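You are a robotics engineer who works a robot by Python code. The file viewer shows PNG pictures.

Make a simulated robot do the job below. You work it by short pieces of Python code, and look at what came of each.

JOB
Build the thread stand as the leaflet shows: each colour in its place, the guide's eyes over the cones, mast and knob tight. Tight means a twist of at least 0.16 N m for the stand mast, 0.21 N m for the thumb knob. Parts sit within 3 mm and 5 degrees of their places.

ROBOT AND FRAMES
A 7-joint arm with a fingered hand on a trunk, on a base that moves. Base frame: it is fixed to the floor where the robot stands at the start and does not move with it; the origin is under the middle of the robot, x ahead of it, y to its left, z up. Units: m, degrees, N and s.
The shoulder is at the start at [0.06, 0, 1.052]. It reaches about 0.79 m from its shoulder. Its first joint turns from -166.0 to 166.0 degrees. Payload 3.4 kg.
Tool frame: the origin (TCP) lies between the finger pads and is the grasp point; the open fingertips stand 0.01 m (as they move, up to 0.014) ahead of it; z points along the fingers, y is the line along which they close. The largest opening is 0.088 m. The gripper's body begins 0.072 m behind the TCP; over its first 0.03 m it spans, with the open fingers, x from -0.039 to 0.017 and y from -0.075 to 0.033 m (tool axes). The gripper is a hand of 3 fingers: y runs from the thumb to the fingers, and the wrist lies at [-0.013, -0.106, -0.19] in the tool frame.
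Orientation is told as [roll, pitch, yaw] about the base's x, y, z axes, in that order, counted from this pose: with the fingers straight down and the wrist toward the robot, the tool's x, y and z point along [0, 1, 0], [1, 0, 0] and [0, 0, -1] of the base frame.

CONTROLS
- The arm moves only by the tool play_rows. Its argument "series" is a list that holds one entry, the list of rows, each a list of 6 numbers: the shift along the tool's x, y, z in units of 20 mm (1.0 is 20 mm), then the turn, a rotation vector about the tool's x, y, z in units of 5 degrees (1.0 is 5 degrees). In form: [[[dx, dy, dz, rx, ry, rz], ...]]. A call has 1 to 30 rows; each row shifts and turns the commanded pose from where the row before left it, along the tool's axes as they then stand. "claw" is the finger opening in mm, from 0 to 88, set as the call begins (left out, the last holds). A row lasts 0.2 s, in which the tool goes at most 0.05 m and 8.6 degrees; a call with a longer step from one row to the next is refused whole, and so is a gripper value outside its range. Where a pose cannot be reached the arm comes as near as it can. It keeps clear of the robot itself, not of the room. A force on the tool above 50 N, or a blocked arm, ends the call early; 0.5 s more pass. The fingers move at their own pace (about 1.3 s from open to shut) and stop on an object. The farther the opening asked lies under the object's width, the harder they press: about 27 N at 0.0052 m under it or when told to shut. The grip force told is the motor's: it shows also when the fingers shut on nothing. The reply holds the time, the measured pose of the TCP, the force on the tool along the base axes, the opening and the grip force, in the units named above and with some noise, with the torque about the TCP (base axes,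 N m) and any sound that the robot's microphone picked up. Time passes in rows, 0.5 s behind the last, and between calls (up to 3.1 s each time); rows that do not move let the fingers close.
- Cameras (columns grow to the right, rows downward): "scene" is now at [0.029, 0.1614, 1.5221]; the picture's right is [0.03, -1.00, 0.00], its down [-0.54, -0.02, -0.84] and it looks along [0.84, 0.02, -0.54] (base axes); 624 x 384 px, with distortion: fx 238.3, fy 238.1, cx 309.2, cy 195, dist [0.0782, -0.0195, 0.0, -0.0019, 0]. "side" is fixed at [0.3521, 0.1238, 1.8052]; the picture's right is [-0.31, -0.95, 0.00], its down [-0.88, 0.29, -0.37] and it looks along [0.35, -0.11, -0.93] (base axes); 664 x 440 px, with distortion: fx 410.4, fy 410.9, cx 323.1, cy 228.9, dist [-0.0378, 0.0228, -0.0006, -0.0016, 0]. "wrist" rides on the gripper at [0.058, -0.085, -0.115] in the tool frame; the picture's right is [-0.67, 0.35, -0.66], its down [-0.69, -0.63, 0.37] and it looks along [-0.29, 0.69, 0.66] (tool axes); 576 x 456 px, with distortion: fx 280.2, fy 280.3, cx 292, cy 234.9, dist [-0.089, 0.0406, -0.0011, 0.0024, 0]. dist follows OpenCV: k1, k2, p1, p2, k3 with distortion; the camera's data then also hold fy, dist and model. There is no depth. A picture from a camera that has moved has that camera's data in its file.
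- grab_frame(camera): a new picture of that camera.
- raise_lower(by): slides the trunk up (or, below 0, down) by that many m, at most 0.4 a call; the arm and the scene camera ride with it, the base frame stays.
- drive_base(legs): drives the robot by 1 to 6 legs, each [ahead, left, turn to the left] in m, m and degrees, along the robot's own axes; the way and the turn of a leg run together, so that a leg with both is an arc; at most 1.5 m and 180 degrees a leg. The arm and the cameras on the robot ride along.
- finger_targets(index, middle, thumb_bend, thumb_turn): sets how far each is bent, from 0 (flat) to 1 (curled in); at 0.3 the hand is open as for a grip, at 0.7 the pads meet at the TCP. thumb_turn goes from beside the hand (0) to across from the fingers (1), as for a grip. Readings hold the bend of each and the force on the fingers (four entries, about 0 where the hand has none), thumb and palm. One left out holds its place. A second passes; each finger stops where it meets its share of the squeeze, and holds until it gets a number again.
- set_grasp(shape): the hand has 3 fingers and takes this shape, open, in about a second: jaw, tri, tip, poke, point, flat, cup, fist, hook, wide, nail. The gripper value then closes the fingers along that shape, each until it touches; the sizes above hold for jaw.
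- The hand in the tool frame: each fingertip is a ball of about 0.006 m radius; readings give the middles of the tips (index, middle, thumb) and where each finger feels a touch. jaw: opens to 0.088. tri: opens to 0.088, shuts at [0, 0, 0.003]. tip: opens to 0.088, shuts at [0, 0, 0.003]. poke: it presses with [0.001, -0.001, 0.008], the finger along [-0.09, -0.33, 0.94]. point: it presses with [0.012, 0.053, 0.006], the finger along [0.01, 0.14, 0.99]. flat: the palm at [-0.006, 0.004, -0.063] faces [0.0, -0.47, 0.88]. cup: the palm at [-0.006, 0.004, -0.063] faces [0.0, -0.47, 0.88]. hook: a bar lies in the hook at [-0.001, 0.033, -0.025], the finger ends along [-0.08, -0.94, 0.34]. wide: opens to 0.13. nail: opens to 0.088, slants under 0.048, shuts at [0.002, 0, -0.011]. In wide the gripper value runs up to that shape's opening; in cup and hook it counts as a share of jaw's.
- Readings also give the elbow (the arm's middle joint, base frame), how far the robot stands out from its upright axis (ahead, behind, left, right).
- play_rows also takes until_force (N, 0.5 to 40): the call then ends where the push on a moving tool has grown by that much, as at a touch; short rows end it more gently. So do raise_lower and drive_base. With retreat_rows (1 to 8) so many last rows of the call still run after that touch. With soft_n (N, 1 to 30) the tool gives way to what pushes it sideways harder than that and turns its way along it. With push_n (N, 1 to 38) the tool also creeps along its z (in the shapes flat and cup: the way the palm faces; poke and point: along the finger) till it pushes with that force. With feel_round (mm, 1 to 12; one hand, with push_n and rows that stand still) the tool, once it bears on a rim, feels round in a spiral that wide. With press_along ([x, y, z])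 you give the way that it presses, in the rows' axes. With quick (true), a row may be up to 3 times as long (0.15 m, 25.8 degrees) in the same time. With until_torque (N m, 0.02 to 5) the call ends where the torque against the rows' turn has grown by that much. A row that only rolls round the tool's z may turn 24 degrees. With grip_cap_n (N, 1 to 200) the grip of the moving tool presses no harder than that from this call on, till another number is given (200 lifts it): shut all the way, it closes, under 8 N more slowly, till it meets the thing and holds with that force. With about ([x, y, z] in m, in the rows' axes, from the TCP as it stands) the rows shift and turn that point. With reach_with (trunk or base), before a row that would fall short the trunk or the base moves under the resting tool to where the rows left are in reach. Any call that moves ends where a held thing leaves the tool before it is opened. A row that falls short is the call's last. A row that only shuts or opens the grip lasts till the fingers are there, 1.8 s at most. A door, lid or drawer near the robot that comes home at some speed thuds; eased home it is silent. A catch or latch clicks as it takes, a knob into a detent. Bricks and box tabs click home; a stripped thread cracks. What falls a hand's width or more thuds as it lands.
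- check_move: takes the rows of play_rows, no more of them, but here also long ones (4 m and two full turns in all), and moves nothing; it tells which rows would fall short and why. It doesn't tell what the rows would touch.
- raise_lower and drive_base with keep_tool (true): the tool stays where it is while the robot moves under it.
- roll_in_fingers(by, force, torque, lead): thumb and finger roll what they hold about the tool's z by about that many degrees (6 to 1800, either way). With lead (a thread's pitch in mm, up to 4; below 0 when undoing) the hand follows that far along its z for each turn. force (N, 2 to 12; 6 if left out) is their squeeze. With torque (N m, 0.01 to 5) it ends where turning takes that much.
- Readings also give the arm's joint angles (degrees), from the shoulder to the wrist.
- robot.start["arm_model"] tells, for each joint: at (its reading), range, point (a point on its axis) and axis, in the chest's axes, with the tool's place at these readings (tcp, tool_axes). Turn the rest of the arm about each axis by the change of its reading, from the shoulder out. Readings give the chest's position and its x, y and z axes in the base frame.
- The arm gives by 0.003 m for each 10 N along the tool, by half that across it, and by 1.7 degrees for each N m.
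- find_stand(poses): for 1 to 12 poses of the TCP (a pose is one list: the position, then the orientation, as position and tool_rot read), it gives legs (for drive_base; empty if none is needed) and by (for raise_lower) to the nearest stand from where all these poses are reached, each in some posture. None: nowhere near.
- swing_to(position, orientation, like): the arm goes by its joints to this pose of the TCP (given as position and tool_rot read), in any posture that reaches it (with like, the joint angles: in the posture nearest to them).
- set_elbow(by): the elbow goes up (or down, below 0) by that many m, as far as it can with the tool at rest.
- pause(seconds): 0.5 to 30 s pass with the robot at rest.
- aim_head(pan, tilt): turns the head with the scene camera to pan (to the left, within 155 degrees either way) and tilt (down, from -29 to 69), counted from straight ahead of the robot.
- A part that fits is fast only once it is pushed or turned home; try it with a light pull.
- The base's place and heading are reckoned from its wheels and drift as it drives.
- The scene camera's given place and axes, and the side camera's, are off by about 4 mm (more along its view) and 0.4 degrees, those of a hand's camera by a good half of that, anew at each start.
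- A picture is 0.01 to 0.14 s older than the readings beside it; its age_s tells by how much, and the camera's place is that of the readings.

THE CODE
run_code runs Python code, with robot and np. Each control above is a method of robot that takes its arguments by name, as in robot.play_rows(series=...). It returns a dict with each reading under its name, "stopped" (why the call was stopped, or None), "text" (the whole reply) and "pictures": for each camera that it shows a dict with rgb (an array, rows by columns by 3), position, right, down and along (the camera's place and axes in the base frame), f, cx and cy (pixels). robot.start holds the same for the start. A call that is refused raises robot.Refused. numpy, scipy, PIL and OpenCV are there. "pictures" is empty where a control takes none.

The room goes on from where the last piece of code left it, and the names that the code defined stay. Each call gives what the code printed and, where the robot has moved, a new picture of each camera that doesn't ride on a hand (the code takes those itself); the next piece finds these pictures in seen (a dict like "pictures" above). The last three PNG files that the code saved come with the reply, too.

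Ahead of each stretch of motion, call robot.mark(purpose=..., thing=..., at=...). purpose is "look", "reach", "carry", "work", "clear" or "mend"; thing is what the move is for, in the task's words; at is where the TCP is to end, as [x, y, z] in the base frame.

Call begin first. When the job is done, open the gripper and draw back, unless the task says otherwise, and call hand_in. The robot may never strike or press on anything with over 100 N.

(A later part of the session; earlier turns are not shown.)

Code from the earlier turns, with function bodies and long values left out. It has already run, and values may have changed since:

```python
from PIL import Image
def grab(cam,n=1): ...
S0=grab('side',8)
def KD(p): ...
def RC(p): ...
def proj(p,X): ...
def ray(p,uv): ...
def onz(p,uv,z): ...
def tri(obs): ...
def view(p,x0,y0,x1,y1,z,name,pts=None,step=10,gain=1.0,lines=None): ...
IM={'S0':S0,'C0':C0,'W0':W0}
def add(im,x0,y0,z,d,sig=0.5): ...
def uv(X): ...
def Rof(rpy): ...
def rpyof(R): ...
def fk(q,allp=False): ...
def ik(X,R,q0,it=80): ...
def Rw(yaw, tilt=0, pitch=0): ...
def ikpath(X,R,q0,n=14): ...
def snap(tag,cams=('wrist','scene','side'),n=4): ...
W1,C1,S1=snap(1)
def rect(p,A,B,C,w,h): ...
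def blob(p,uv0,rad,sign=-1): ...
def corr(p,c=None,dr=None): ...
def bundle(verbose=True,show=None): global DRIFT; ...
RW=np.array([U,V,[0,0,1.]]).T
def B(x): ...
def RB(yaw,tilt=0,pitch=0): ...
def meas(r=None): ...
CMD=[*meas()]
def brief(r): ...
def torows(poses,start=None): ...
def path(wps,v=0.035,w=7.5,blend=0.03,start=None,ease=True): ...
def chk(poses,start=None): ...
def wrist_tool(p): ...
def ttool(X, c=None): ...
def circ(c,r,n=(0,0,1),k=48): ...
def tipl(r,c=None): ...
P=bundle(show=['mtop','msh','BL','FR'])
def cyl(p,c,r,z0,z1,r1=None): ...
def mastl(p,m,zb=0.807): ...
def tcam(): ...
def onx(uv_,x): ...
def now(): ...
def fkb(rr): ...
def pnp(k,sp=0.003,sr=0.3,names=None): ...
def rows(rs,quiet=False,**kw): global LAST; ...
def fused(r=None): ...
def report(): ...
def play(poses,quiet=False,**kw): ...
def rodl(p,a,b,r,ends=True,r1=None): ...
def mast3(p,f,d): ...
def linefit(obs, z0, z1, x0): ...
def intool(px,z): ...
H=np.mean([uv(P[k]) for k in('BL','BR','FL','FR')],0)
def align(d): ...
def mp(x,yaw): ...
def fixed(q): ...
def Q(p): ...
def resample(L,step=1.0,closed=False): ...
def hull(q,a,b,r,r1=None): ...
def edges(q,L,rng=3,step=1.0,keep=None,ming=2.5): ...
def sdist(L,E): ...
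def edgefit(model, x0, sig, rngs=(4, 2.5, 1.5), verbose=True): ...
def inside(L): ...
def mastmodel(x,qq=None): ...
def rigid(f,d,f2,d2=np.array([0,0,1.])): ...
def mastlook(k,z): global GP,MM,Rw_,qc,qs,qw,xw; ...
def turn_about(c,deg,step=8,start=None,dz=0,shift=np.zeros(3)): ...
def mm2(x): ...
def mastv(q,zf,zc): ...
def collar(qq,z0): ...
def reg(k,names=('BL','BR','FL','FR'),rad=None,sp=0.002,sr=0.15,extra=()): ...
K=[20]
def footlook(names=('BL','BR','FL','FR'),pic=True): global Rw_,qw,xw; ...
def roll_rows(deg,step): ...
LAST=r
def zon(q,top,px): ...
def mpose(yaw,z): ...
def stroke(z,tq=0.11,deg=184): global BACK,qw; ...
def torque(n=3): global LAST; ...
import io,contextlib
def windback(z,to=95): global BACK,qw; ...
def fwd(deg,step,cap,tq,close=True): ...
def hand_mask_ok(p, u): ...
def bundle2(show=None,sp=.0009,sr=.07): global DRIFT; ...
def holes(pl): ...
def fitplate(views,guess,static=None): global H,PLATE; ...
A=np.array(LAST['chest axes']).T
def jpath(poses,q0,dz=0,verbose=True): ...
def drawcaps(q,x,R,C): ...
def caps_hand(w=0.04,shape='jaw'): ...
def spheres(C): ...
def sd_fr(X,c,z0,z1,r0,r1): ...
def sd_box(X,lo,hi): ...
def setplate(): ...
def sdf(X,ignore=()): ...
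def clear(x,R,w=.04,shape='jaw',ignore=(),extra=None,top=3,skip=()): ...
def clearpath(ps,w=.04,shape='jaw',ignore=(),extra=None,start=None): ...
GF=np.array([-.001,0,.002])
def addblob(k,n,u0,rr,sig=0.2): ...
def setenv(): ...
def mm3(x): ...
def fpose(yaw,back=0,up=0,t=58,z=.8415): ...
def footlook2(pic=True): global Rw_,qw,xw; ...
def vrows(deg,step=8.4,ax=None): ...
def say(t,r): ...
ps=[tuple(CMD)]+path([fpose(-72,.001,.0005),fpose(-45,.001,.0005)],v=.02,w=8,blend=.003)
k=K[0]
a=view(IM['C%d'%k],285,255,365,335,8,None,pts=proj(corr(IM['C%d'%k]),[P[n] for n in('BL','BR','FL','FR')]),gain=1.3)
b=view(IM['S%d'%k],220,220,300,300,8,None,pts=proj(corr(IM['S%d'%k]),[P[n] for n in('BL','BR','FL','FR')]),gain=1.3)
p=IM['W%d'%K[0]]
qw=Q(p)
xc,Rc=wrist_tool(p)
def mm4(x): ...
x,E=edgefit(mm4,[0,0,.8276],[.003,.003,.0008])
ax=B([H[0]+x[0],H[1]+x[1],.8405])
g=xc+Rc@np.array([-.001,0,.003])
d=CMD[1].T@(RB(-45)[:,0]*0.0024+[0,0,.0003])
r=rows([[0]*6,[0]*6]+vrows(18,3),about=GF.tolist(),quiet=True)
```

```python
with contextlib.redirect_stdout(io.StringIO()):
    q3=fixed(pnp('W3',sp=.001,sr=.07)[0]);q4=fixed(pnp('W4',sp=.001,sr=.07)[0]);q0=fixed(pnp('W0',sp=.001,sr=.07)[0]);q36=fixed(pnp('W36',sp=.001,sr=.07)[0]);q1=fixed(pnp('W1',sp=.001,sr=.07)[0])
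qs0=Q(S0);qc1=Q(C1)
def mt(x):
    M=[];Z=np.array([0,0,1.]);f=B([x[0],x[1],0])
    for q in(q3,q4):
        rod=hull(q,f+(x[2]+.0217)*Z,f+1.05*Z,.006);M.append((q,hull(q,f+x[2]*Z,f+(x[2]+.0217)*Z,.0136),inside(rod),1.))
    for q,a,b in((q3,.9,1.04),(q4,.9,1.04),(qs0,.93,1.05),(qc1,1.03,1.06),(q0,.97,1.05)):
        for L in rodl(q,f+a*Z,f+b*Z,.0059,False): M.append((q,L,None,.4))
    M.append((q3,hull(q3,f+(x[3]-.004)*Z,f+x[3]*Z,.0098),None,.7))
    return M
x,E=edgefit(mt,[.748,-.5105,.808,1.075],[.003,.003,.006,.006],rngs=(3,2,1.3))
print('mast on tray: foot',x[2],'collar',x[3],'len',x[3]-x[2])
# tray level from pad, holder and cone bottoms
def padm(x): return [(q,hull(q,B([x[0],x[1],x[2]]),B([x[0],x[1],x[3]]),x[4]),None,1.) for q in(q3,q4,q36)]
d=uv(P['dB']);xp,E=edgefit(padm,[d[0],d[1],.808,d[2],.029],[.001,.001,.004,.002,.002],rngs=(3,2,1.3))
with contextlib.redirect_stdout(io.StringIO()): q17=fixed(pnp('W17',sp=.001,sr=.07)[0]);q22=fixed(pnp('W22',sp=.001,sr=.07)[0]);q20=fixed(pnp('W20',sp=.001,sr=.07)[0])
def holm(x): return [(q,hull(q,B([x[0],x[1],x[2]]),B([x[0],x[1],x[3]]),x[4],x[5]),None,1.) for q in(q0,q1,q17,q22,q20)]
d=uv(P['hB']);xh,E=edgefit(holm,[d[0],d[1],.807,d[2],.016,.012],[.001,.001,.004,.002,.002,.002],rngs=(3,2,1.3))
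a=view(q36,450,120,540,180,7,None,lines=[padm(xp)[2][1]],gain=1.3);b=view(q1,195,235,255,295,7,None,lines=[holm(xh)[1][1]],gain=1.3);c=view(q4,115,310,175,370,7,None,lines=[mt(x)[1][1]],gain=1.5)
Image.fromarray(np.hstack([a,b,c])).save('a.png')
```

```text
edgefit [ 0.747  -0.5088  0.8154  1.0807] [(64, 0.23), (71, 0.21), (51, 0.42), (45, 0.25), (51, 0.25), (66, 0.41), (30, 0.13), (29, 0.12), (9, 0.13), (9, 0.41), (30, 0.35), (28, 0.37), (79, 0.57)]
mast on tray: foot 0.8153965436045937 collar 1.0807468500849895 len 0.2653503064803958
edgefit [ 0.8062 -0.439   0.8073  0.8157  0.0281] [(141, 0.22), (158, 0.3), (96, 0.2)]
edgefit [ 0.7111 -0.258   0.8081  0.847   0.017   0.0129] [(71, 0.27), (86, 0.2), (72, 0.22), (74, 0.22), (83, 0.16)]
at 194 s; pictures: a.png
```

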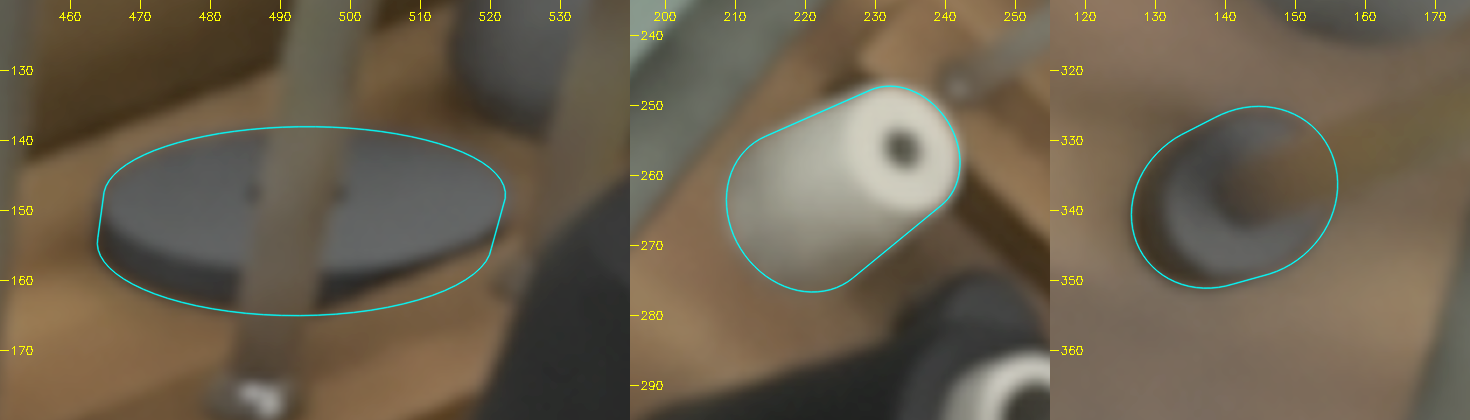

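```python
PIN={'p1':np.array([.7465,-.2645]),'p2':np.array([.7465,-.3138]),'p3':np.array([.7470,-.3648]),'p4':np.array([.7478,-.4152])}
GP0=np.array([-.0012,0,0])
def top(xy,z,yaw,t=0,g=GP0): R=RB(yaw,t);return (B([xy[0],xy[1],z])-R@g,R)
CMD[:]=fused()
wps=[fpose(-60,.024,.012),(B([.672,-.155,.90]),RB(-48,52)),(B([.69,-.205,.985]),RB(-30,32)),top(PIN['p1'],1.068,0)]
ps=path(wps,v=0.03,w=7.5,blend=0.015);chk(ps);clearpath(ps[1:],.042,start=ps[0])
ch=np.array(LAST['chest position']);jpath(ps[::2],LAST['joint angles']);
```

```text
14 every row is in reach
fingertips at the last pose, as now bent (base frame): [[0.801, 0.072, 1.066], [0.806, 0.064, 1.065], [0.773, 0.056, 1.066]]
clearance [(13.1, 'foot', 'tip', 0), (19.2, 'plate', 'tip', 0), (20.3, 'mast', 'tip', 0), (40.0, 'black', 'palm', 2), (41.2, 'table', 'tip', 0)]
    [ 0.691 -0.127  0.851] [-10.  38.  16. 133.  41. -63.  54.] 0.0
    [ 0.674 -0.151  0.892] [-11.  20.   4. 144.  24. -47.  56.] 0.0
    [ 0.68  -0.177  0.937] [ -5.   5.  -0. 142.   7. -22.  52.] 0.0
    [ 0.69  -0.203  0.981] [   1.   -1.   -1.  132. -100.   -5.  142.] 0.0
    [ 0.707 -0.222  1.01 ] [  -2.    1.   -7.  121. -155.  -16.  172.] 0.0358
    [ 0.725 -0.241  1.037] [  -9.    5.  -15.  109. -164.  -27.  172.] 0.0212
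    [ 0.743 -0.26   1.063] [ -12.   10.  -20.   96. -164.  -38.  168.] 0.0148
at 194 s; pictures: scene, side
```

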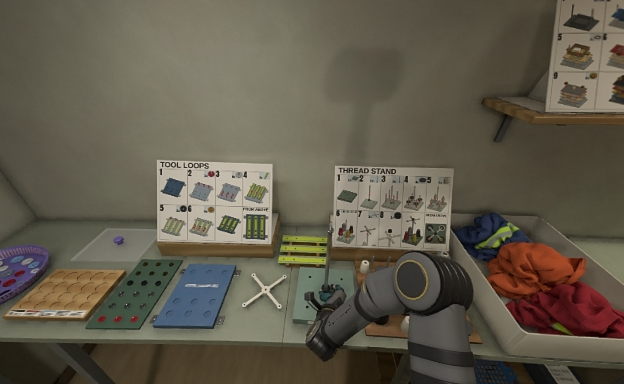

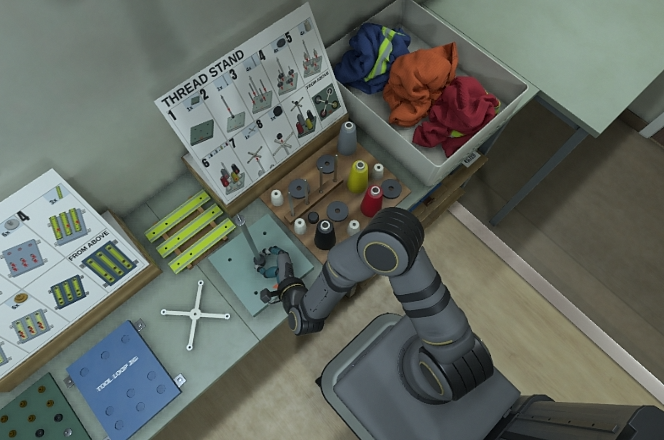

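```python
def FKB(q):
    x,R=fk(q);return A@x+ch,A@R
def IKB(p,q0): return ikpath(A.T@(p[0]-ch),A.T@p[1],q0,n=8)
A=np.array(LAST['chest axes']).T
q0=np.array(LAST['joint angles']);p1_=fpose(-56,.03,.018)
q1,e=IKB(p1_,q0);q2,e2=IKB(top(PIN['p1'],1.068,0),[0,5,0,100,0,40,0]);print(q1,e,q2,e2)
mids=[FKB(q1+(q2-q1)*t) for t in(.25,.5,.75)]
for m in mids: print(uv(m[0]),rpyof(RW.T@m[1]).round(0))
ps=path([p1_]+mids+[top(PIN['p1'],1.068,0)],v=0.03,w=7.5,blend=0.015);chk(ps);clearpath(ps[1:],.042,start=ps[0]);jpath(ps,q0);
```

```text
[-11.127   32.7733  10.4745 139.5375  31.9934 -60.7313  59.3612] 3.0297397609889823e-06 [ 5.5154 10.3545 -0.412  93.9933  5.5851 38.9036 -8.8639] 6.823655074132854e-08
[ 0.7337 -0.1297  0.8834] [ 46.  -2. -44.]
[ 0.7679 -0.1472  0.9298] [ 33.  -5. -29.]
[ 0.7739 -0.194   0.9927] [ 17.  -5. -13.]
14 every row is in reach
fingertips at the last pose, as now bent (base frame): [[0.801, 0.072, 1.065], [0.806, 0.063, 1.064], [0.774, 0.056, 1.066]]
clearance [(-14.8, 'mast', 'thumb', 3), (4.5, 'collar', 'cam', 7), (9.7, 'foot', 'tip', 1), (17.5, 'plate', 'tip', 0), (39.5, 'table', 'tip', 0)]
    [ 0.692 -0.127  0.852] [ -9.  37.  16. 134.  39. -63.  55.] 0.0
    [ 0.687 -0.136  0.864] [-16.  31.   5. 138.  31. -56.  59.] 0.0
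    [ 0.71  -0.133  0.874] [-16.  28.   1. 134.  27. -45.  54.] 0.0
    [ 0.732 -0.131  0.885] [-15.  27.  -1. 129.  23. -35.  47.] 0.0
    [ 0.746 -0.136  0.9  ] [-12.  24.  -1. 125.  19. -26.  42.] 0.0
    [ 0.759 -0.143  0.917] [-10.  22.  -1. 121.  15. -17.  37.] 0.0
    [ 0.768 -0.152  0.936] [ -7.  21.  -0. 116.  10.  -8.  33.] 0.0
    [ 0.77  -0.167  0.957] [ -1.  18.   4. 113.   3.  -0.  30.] 0.0
    [ 0.773 -0.183  0.978] [  5.  17.   8. 109.   5.   8.  20.] 0.0
    [ 0.771 -0.2    0.999] [  5.  15.   5. 105.   9.  16.   9.] 0.0
    [ 0.764 -0.219  1.02 ] [  4.  13.   2. 102.   9.  23.   3.] 0.0
    [ 0.757 -0.238  1.04 ] [ 4. 12.  0. 99.  8. 30. -2.] 0.0
    [ 0.749 -0.257  1.061] [ 5. 11. -0. 95.  6. 37. -7.] 0.0
    [ 0.746 -0.263  1.068] [ 6. 10. -0. 94.  5. 39. -9.] 0.0
at 194 s; pictures: scene, side
```

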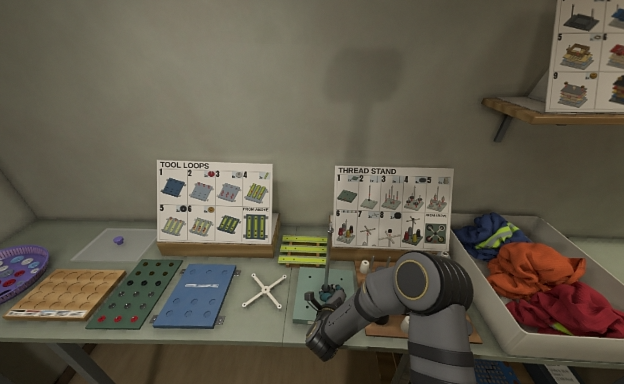

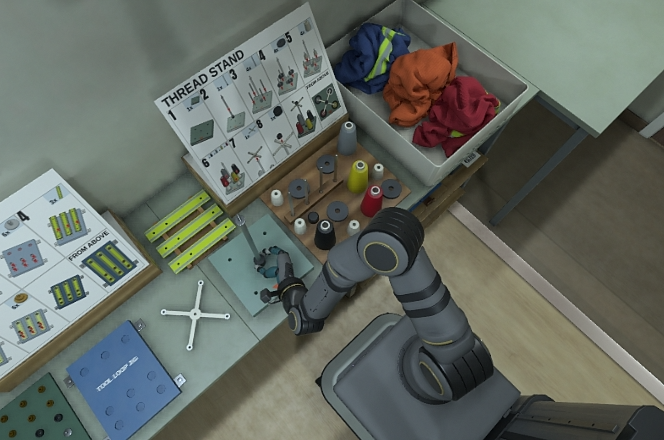

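```python
for yw in(-38,-43):
    wps=[fpose(-60,.024,.012),(B([.672,-.155,.90]),RB(-50,52)),(B([.69,-.205,.985]),RB(yw,32)),top(PIN['p1'],1.068,-5)]
    ps=path(wps,v=0.03,w=7.5,blend=0.015);chk(ps);clearpath(ps[1:],.042,start=ps[0]);jpath(ps[4:],q1);
```

```text
14 every row is in reach
fingertips at the last pose, as now bent (base frame): [[0.802, 0.071, 1.066], [0.806, 0.062, 1.065], [0.773, 0.057, 1.066]]
clearance [(13.1, 'foot', 'tip', 0), (19.4, 'plate', 'tip', 0), (20.2, 'mast', 'tip', 0), (41.3, 'black', 'palm', 2), (41.4, 'table', 'tip', 0)]
    [ 0.681 -0.18   0.942] [ -7.   4.   0. 141.  24. -21.  39.] 0.0
    [ 0.686 -0.194  0.965] [ -5.   0.  -1. 137.  38.  -9.  18.] 0.0
    [ 0.692 -0.206  0.986] [ -4.  -2.  -2. 131. 135.  -5. -87.] 0.0
    [ 0.7   -0.216  1.   ] [  -8.   -1.   -8.  126.  164.  -10. -129.] 0.0167
    [ 0.709 -0.224  1.013] [   2.    0.    0.  120.  164.  -15. -145.] 0.0498
    [ 0.718 -0.233  1.025] [  21.    2.   19.  114.  164.  -21. -153.] 0.0541
    [ 0.726 -0.242  1.038] [  38.    5.   36.  109.  164.  -27. -158.] 0.0392
    [ 0.735 -0.251  1.051] [  40.    8.   39.  103.  164.  -32. -162.] 0.0249
    [ 0.744 -0.26   1.064] [  35.   11.   35.   97.  164.  -37. -169.] 0.0195
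    [ 0.747 -0.263  1.068] [  33.   12.   33.   94.  164.  -39. -171.] 0.0184
14 every row is in reach
fingertips at the last pose, as now bent (base frame): [[0.802, 0.071, 1.066], [0.806, 0.062, 1.065], [0.773, 0.057, 1.066]]
clearance [(13.7, 'foot', 'tip', 0), (20.3, 'plate', 'tip', 0), (20.5, 'mast', 'tip', 0), (41.7, 'black', 'palm', 2), (42.3, 'table', 'tip', 0)]
    [ 0.682 -0.182  0.946] [ -8.   3.   0. 140.  35. -19.  30.] 0.0
    [ 0.687 -0.197  0.971] [ -7.  -1.  -1. 135.  70. -10. -12.] 0.0
    [ 0.694 -0.209  0.99 ] [ -5.  -2.  -1. 130. 123. -10. -72.] 0.0
    [ 0.702 -0.217  1.002] [  -3.   -1.   -2.  125.  151.  -12. -109.] 0.0
    [ 0.71  -0.226  1.015] [  -0.    0.   -1.  120.  164.  -16. -133.] 0.0092
    [ 0.719 -0.234  1.027] [  12.    2.   10.  115.  164.  -21. -147.] 0.0331
    [ 0.727 -0.243  1.039] [  27.    4.   25.  109.  164.  -27. -155.] 0.0348
    [ 0.735 -0.252  1.051] [  35.    8.   33.  103.  164.  -32. -162.] 0.0257
    [ 0.744 -0.26   1.064] [  34.   11.   34.   97.  164.  -37. -169.] 0.0197
    [ 0.747 -0.263  1.068] [  33.   12.   33.   94.  164.  -39. -171.] 0.0185
at 194 s; pictures: scene, side
```

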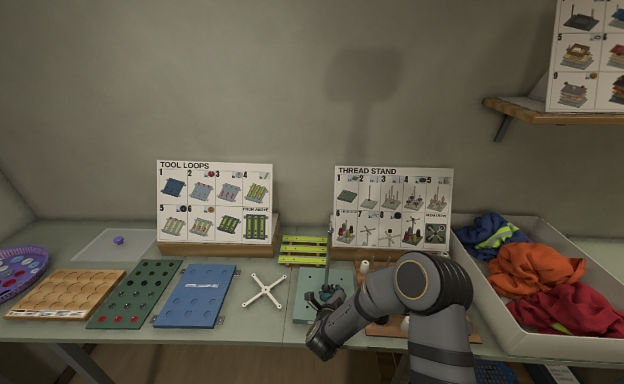

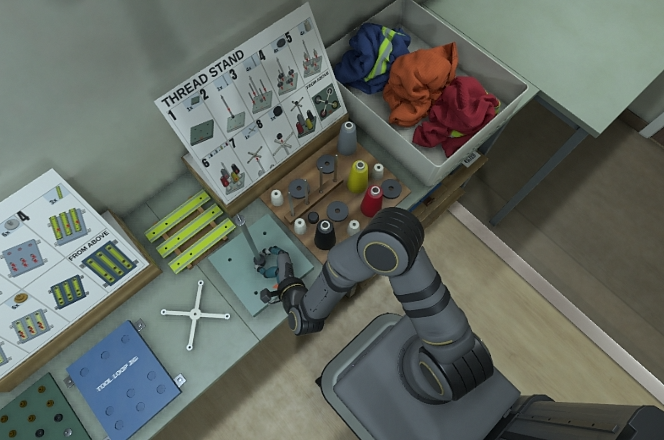

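```python
import inspect
print(K, CMD[0], rpyof(CMD[1]))
k=snap('a0')
print([k for k in IM.keys()][-10:])
```

```text
[39] [0.6891 0.1786 0.8445] [ 57.8131   0.2519 -38.3344]
['C36', 'S36', 'W37', 'W38', 'W39', 'C39', 'S39', 'Wa0', 'Ca0', 'Sa0']
at 194 s; pictures: none, as the robot has not moved
```

```python
view(IM['Sa0'],150,60,560,400,3,'s.png',step=50,gain=1.2)
view(IM['Ca0'],150,40,470,300,3.5,'c.png',step=50,gain=1.2)
view(IM['Wa0'],0,0,576,456,2,'w.png',step=50,gain=1.2)
```

```text
at 194 s; pictures: s.png, c.png, w.png
```

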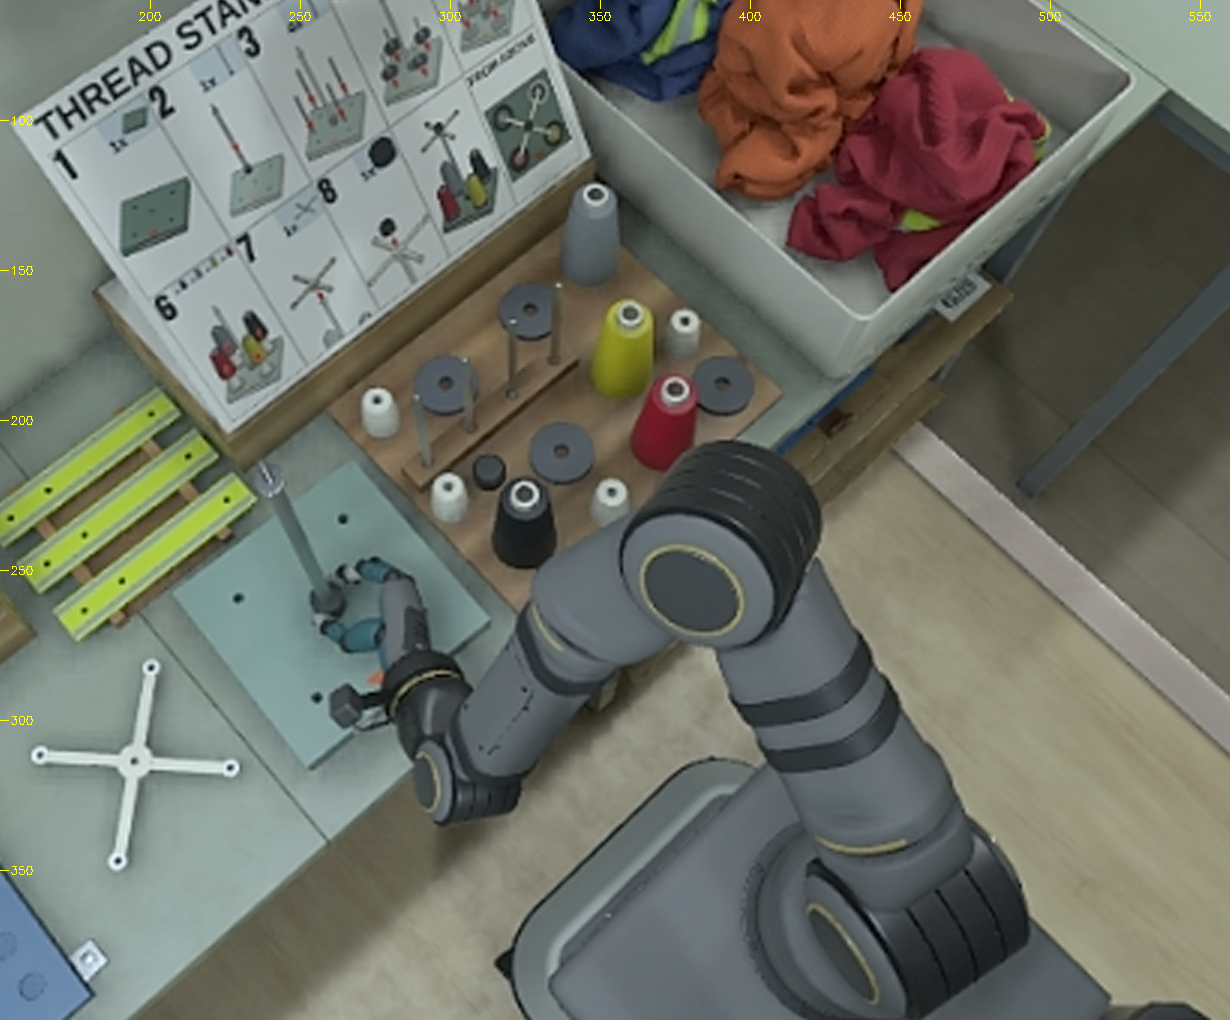

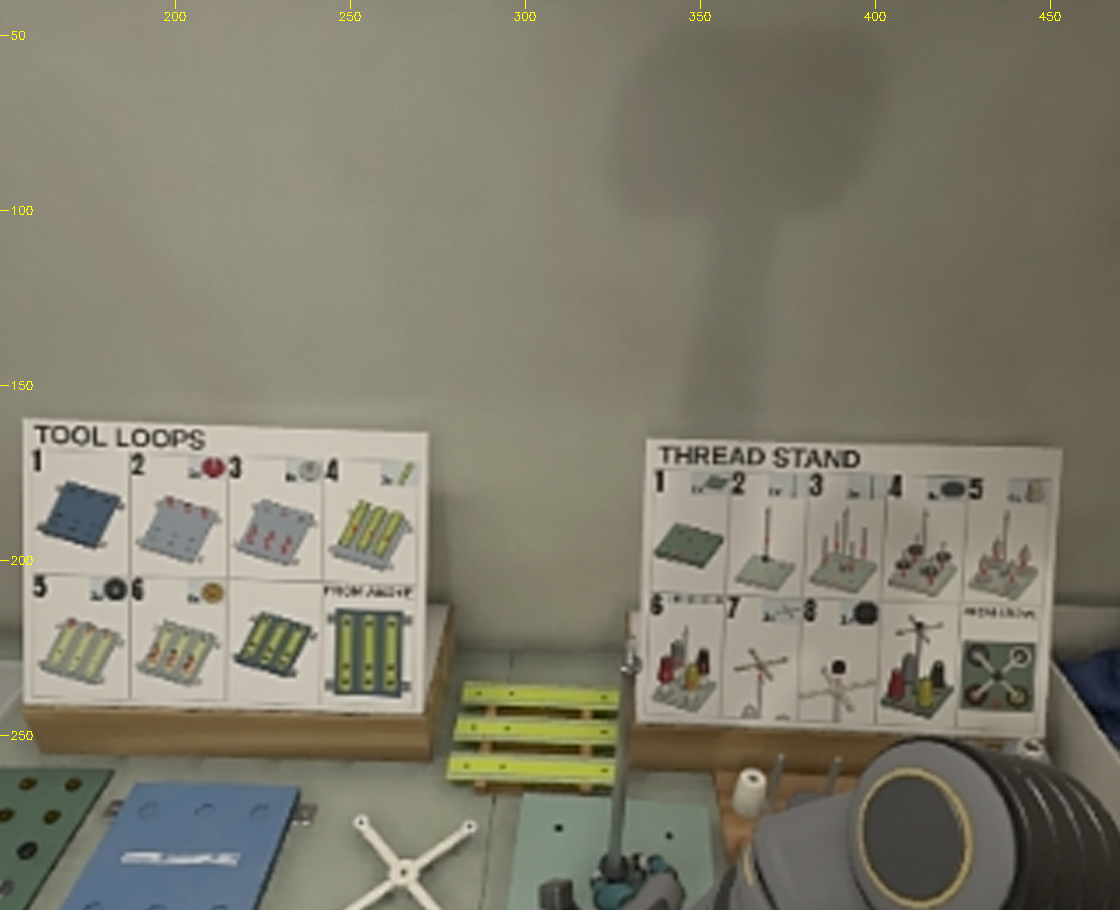

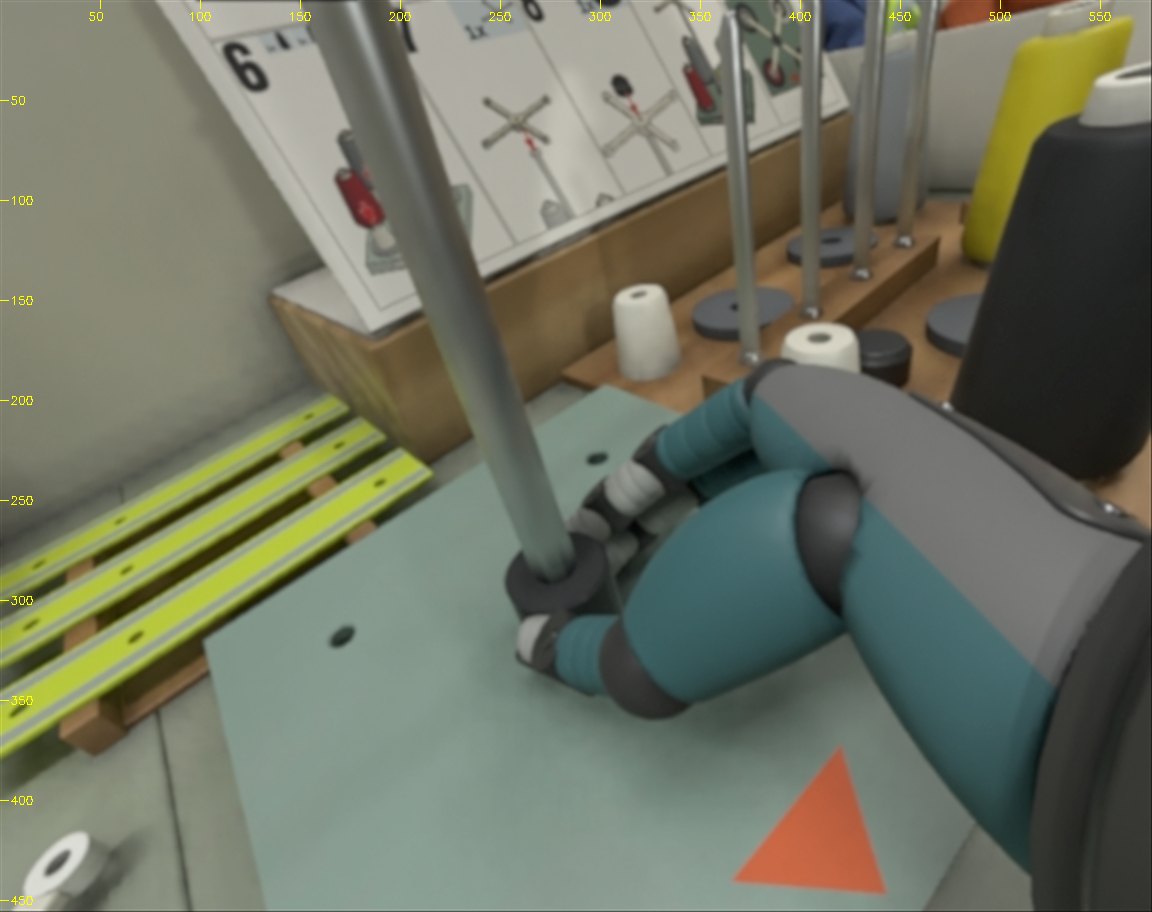

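```python
q0=LAST['joint angles'] if 'joint angles' in LAST else None
print(LAST.keys())
for yw in (-33,-34,-35):
    wps=[fpose(-60,.024,.012),(B([.672,-.155,.90]),RB(-50,52)),(B([.69,-.205,.985]),RB(yw,32)),top(PIN['p1'],1.068,-5)]
    ps=path(wps,v=.03,w=7.5,blend=.015)
    print(yw,len(ps))
    clearpath(ps,w=.042,ignore=('foot',))
    qs=jpath(ps,q0,verbose=(yw==-34))
    print(qs[-1].round(0))
```

```text
dict_keys(['stopped', 'text', 'clock', 'position', 'tool_rot', 'ft_force', 'mean force', 'ft_torque', 'gripper_width', 'gripper_force', 'shape', 'bend', 'finger forces', 'fingertips', 'touch', 'joint angles', 'elbow', 'trunk travel left (down, up)', 'robot x, y, heading', 'stands out', 'chest position', 'chest axes', 'head pan, tilt', 'pictures'])
-33 13
clearance [(6.9, 'plate', 'tip', 0), (14.0, 'mast', 'tip', 0), (28.9, 'table', 'tip', 0), (41.0, 'black', 'palm', 3), (46.3, 'p1', 'tip', 7)]
[ 5. 10.  0. 94. -1. 39.  1.]
-34 13
clearance [(6.9, 'plate', 'tip', 0), (14.0, 'mast', 'tip', 0), (28.9, 'table', 'tip', 0), (41.1, 'black', 'palm', 3), (46.4, 'p1', 'tip', 7)]
    [ 0.691 -0.127  0.851] [-10.  38.  16. 134.  41. -63.  54.] 0.0
    [ 0.679 -0.141  0.872] [-17.  28.   5. 140.  35. -55.  58.] 0.0
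    [ 0.674 -0.154  0.898] [-15.  18.   1. 144.  26. -44.  56.] 0.0
    [ 0.677 -0.168  0.922] [-11.   9.  -1. 144.  20. -31.  50.] 0.0
    [ 0.682 -0.183  0.947] [ -6.   3.  -1. 140.  16. -17.  43.] 0.0
    [ 0.687 -0.197  0.972] [ -3.  -0.  -1. 135.  10.  -4.  40.] 0.0
    [ 0.694 -0.21   0.991] [ -2.  -1.  -3. 129.  14.   6.  28.] 0.0
    [ 0.704 -0.22   1.006] [  1.   0.  -1. 123.  10.  13.  24.] 0.0
    [ 0.714 -0.23   1.02 ] [  3.   2.  -0. 117.   7.  19.  19.] 0.0
    [ 0.724 -0.24   1.034] [  4.   4.  -0. 110.   4.  25.  14.] 0.0
    [ 0.733 -0.25   1.049] [  4.   6.  -0. 104.   2.  31.   8.] 0.0
    [ 0.743 -0.26   1.063] [ 5.  9.  0. 97.  0. 37.  3.] 0.0
    [ 0.747 -0.263  1.068] [ 5. 10.  0. 94. -1. 39.  1.] 0.0
[ 5. 10.  0. 94. -1. 39.  1.]
-35 13
clearance [(6.9, 'plate', 'tip', 0), (14.0, 'mast', 'tip', 0), (28.9, 'table', 'tip', 0), (41.3, 'black', 'palm', 3), (46.6, 'p1', 'tip', 6)]
[ 5. 10.  0. 94. -1. 39.  1.]
at 194 s; pictures: none, as the robot has not moved
```

```python
yw=-34
wps=[fpose(-60,.024,.012),(B([.672,-.155,.90]),RB(-50,52)),(B([.69,-.205,.985]),RB(yw,32)),top(PIN['p1'],1.068,-5)]
ps=path(wps,v=.03,w=7.5,blend=.015)
rs=[[0]*6]+list(torows(ps))
robot.mark(purpose='clear',thing='stand mast',at=[float(a) for a in ps[-1][0]])
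r=rows(rs,claw=42)
print(r['text'])
snap(40)
view(IM['W40'],0,0,576,456,2,'w.png',step=50,gain=1.2)
```

```text
t 198.6 uv [ 0.7428 -0.2637  1.0676] rot [-0.1 -0.1 -5.7] F [-0.5  0.2  0.6] T [ 0.01  -0.026  0.01 ] w 0.0422 gf 0.0 ff [0.0, 0.1, 0.1, 0.0, 0.0, 0.1] q [26.9, 10.2, 25.3, 95.5, -9.5, 38.4, 7.9] stopped: None
   | joints allow a turn about the tool's z of: [110.0, -100.0]
    cam [ 0.7443 -0.2655  1.0671] [-0.18 -0.12 -5.57]    fk [ 0.7437 -0.2631  1.0666] [-0.1  -0.1  -5.64]    fused [ 0.7436 -0.2641  1.0671] [-0.13 -0.11 -5.64]
clock: 198.6
position: [0.7856, 0.0641, 1.0676]
tool_rot: [-0.1, -0.1, 18.5]
ft_force: [-0.6, 0.0, 0.6]
ft_torque: [0.02, -0.02, 0.01]
gripper_width: 0.0422
gripper_force: 0.0
shape: jaw
bend: [0.51, 0.51, 0.5, 1.0]
finger forces: [0.0, 0.1, 0.1, 0.0, 0.0, 0.1]
fingertips: [[0.0047, 0.0271, 0.0034], [-0.0095, 0.0276, 0.0031], [0.0002, -0.0282, 0.0022]]
joint angles: [26.9, 10.2, 25.3, 95.5, -9.5, 38.4, 7.9]
elbow: [0.4052, -0.1021, 1.3033]
joints allow a turn about the tool's z of: [110.0, -100.0]
trunk travel left (down, up): [-0.526, 0.064]
robot x, y, heading: [0.2688, -0.1405, 24.1]
stands out: [0.606, 0.269, 0.277, 0.26]
chest position: [0.2723, -0.1379, 1.0511]
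chest axes: [[0.9105, 0.4134, 0.0003], [-0.4134, 0.9105, -0.0005], [-0.0004, 0.0003, 1.0]]
head pan, tilt: [1.7, 33.0]
at 199 s; pictures: scene, side, w.png
```

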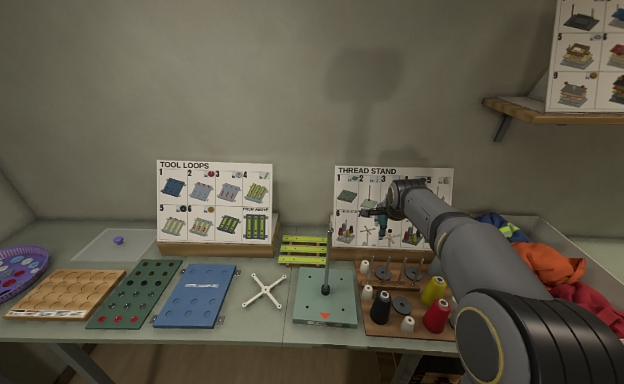

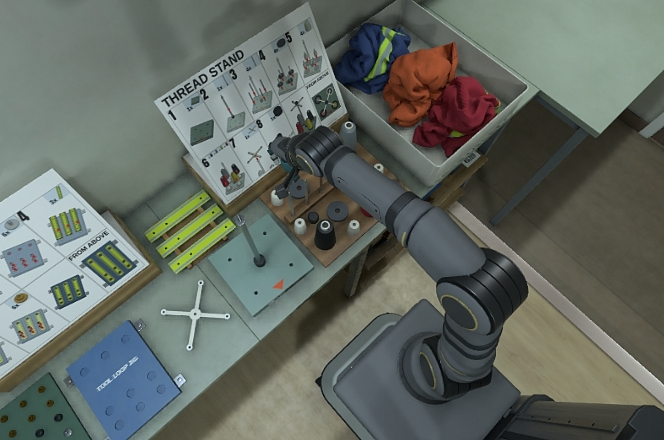

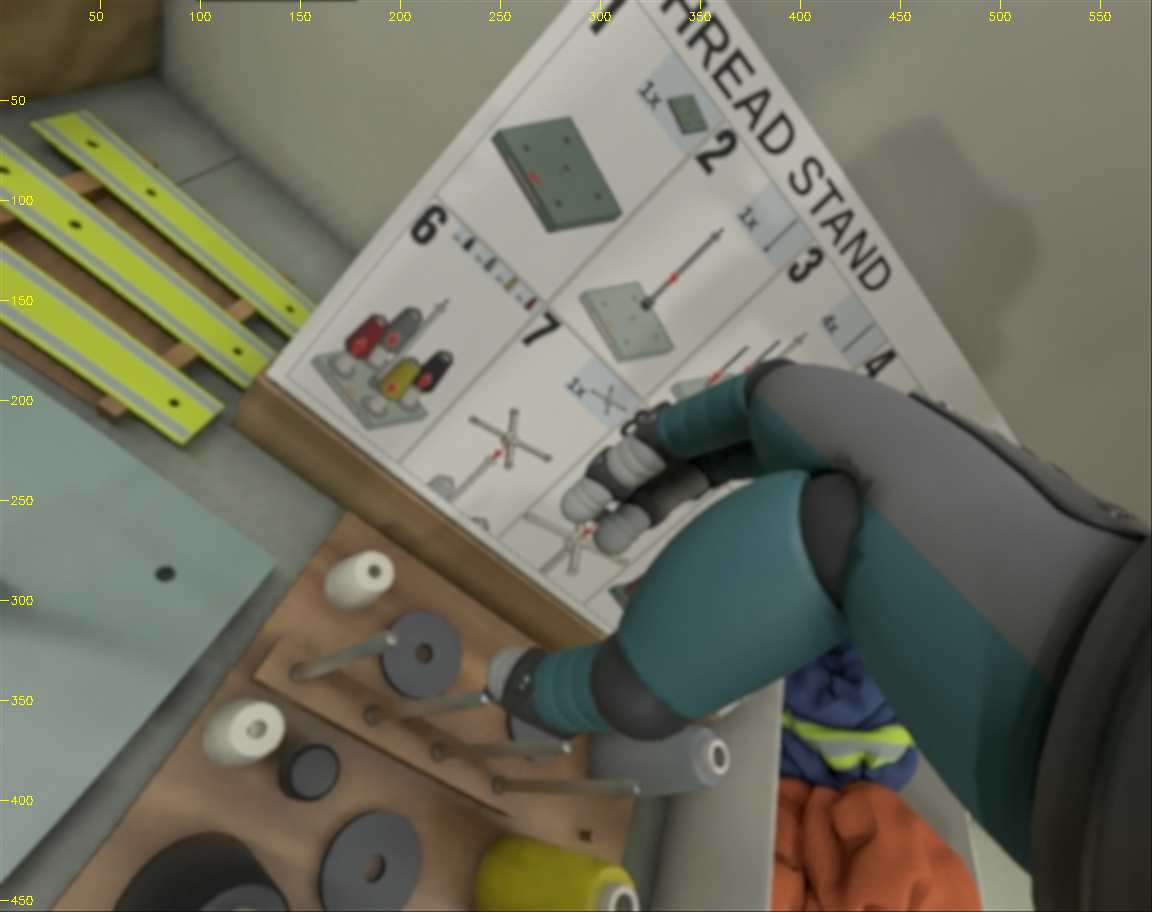

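```python
p=IM['W40'];q=corr(p)
names=['BR','p1','p2','p3','p4','hA','hB','dA','dC','grey','yellow']
pts=np.vstack([proj(q,P[n]) for n in names])
view(p,60,260,380,456,4,'w.png',pts=pts,step=20,gain=1.2)
q=corr(IM['S40'])
pts=np.vstack([proj(q,P[n]) for n in ['BL','BR','FL','FR','g0','gB','gF','gL','gR','hA','hB','hC','black','dA','dC']])
view(IM['S40'],150,170,370,360,5,'s.png',pts=pts,step=20,gain=1.2)
q0=LAST['joint angles']
tests={'p1':top(PIN['p1'],.913,0),'p4':top(PIN['p4'],.913,0),'BL':top(uv(P['BL']),.915,-45),'BR':top(uv(P['BR']),.915,45),'FL':top(uv(P['FL']),.915,0),'FR':top(uv(P['FR']),.915,20),'dC':top(uv(P['dC']),.812,0),'dD':top(uv(P['dD']),.812,0),'hC':top(uv(P['hC']),.835,0),'FLlow':top(uv(P['FL']),.86,0,25),'FRlow':top(uv(P['FR']),.86,0,25),'knobtop':top(H,1.12,0)}
for dz in (0,-.09,-.16):
    print('dz',dz)
    for n,ps_ in tests.items():
        pp=path([ps_],v=.03)
        qq=jpath(pp,q0,dz=dz,verbose=False)[-1];print('  ',n,qq.round(0))
print(robot.start['arm_model'])
```

```text
dz 0
   p1 [  8.  23.   2. 108.  12.  13. -17.]
   p4 [ 27.  31.   2.  96.  37.  24. -57.]
   BL [-29.  41.  -0.  77. -43.  58.  97.]
   BR [  4.  31.   1.  94.  46.  37. -81.]
   FL [-29.  13.  -0. 122. -56.  21.  78.]
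   FR [ -2.   6.   2. 131.  53.  12. -65.]
   dC [ 57.  38.  37. 119.  37.  -5. -70.]
   dD [  47.   38.    0.  106.   74.   27. -112.]
   hC [  27.   19.   -1.  134.  113.   18. -136.]
   FLlow [ -18.   21.   -2.  130.  145.   17. -118.]
   FRlow [   5.   19.   -0.  134.  114.   25. -105.]
   knobtop [-16.   3.   0.  93. -14.  49.  23.]
dz -0.09
   p1 [  6.  14.   0. 102.   7.  28. -11.]
   p4 [ 26.  23.   0.  89.  26.  37. -43.]
   BL [-29.  35.  -0.  70. -38.  68.  87.]
   BR [  4.  24.   1.  88.  36.  48. -68.]
   FL [-28.   2.   0. 116. -33.  33.  52.]
   FR [ -3.  -5.  -0. 124.  22.  27. -33.]
   dC [ 25.  17.   2. 119.  55.  16. -72.]
   dD [ 47.  25.   0. 107.  54.  33. -89.]
   hC [ 27.   2.  -0. 133.  56.  19. -77.]
   FLlow [-14.   5.   2. 129.  71.  10. -42.]
   FRlow [  5.   2.   0. 132.  73.  24. -60.]
   knobtop [-16.   6.   0.  72. -11.  66.  18.]
dz -0.16
   p1 [ 6. 10.  0. 93.  5. 40. -9.]
   p4 [ 26.  20.   0.  80.  21.  48. -36.]
   BL [-29.  34.  -0.  59. -36.  78.  79.]
   BR [  4.  21.   1.  78.  32.  58. -60.]
   FL [-28.  -2.   1. 107. -25.  44.  42.]
   FR [ -3.  -9.   0. 115.  16.  40. -25.]
   dC [ 23.   8.   0. 115.  33.  25. -49.]
   dD [ 47.  17.  -0. 103.  42.  41. -75.]
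   hC [ 26.  -7.  -1. 128.  33.  30. -52.]
   FLlow [-16.  -3.   0. 124.  29.  19.   1.]
   FRlow [  5.  -7.  -0. 127.  49.  31. -33.]
   knobtop [-17.  16.   0.  46. -10.  83.  15.]
{'at': [-5.1, -25.98, -8.14, 134.95, -2.69, 33.85, -1.67], 'range': [[-164.0, 164.0], [-84.0, 118.0], [-147.0, 147.0], [2.0, 147.0], [-164.0, 164.0], [-115.0, 115.0], [-172.0, 172.0]], 'point': [[0.0607, -0.0005, -0.1532], [0.0608, -0.0005, 0.0003], [0.0267, -0.0036, 0.0706], [-0.0219, -0.0129, 0.2493], [0.0832, -0.017, 0.2489], [0.2826, -0.0204, 0.1794], [0.3247, -0.0204, 0.1235]], 'axis': [[-0.0007, 0.0005, -1.0], [-0.0889, 0.996, 0.0006], [-0.4357, -0.0394, 0.8992], [0.0388, 0.9973, 0.0625], [0.9442, -0.0162, -0.3289], [0.0234, 0.9996, 0.0181], [0.6013, 0.0004, -0.799]], 'slides': [False, False, False, False, False, False, False], 'tcp': [0.3884, -0.0076, -0.0105], 'tool_axes': [[0.0001, 1.0, 0.0006], [1.0, -0.0001, -0.0007], [-0.0007, 0.0006, -1.0]]}
at 199 s; pictures: w.png, s.png
```

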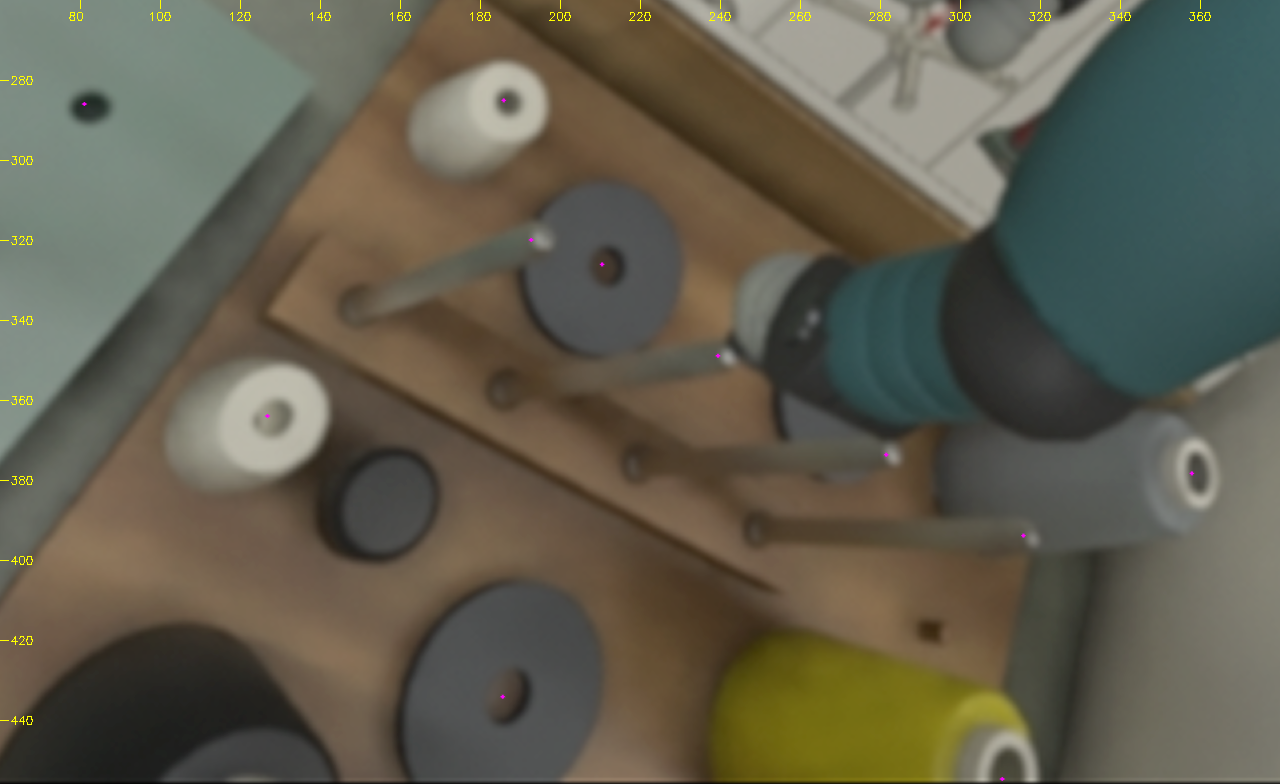

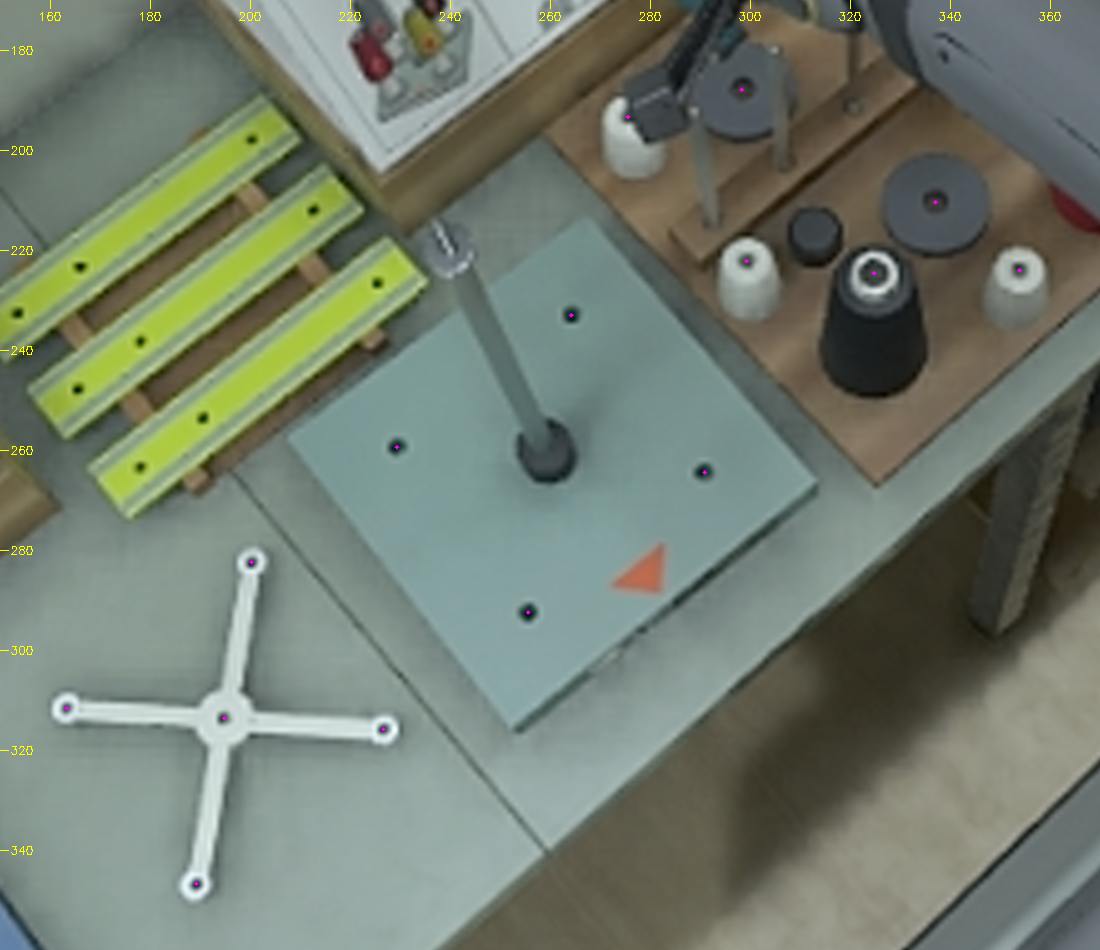

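```python
robot.mark(purpose='reach',thing='spool pin',at=[float(a) for a in top(PIN['p1'],.913,-5)[0]])
r=robot.raise_lower(by=-0.09);LAST=r
print(r['text'])
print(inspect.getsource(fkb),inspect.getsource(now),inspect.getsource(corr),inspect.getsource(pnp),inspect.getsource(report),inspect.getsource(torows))
print(ch,A)
```

```text
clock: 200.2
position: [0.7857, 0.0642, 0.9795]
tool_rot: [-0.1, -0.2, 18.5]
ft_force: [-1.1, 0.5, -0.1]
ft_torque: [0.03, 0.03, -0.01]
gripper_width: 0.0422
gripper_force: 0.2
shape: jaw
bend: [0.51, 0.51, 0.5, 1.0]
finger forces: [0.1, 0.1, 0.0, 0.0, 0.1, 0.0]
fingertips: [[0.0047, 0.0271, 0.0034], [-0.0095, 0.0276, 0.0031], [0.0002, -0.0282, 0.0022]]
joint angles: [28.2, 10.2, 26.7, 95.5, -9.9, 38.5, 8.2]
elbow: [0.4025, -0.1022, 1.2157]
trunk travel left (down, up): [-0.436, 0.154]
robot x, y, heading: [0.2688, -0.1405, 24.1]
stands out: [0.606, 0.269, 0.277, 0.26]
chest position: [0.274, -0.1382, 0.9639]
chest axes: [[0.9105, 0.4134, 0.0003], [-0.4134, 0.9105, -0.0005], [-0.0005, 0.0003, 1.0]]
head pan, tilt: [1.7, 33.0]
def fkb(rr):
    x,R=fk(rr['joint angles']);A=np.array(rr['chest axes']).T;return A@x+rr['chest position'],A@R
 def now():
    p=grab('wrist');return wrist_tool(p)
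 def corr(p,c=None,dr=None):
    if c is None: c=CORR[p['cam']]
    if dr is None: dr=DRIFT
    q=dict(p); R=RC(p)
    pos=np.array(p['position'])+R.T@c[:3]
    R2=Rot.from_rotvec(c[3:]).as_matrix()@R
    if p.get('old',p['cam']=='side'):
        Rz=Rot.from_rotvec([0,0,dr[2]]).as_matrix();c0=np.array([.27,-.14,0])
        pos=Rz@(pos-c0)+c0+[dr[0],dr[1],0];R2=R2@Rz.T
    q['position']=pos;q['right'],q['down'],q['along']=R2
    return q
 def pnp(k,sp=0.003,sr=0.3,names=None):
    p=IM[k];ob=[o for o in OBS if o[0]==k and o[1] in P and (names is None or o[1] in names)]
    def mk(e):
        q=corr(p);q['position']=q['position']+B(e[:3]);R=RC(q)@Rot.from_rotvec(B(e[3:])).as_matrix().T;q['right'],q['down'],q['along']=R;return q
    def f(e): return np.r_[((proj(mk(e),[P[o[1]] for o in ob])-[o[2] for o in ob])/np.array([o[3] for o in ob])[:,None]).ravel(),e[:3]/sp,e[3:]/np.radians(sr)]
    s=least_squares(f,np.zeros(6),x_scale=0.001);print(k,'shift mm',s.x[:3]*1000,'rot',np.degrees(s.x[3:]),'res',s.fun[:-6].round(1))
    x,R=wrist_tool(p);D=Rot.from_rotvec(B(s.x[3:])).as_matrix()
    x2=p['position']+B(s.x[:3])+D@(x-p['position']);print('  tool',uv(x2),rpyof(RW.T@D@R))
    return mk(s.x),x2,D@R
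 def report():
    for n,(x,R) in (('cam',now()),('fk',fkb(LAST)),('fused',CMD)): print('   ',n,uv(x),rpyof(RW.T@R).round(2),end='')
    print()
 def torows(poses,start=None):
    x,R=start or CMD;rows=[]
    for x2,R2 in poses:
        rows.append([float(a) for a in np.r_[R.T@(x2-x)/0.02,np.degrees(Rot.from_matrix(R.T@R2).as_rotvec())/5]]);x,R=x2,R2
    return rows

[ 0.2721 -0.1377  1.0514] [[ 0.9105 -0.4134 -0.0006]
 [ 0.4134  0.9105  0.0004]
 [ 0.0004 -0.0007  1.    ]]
at 200 s; pictures: scene, side
```

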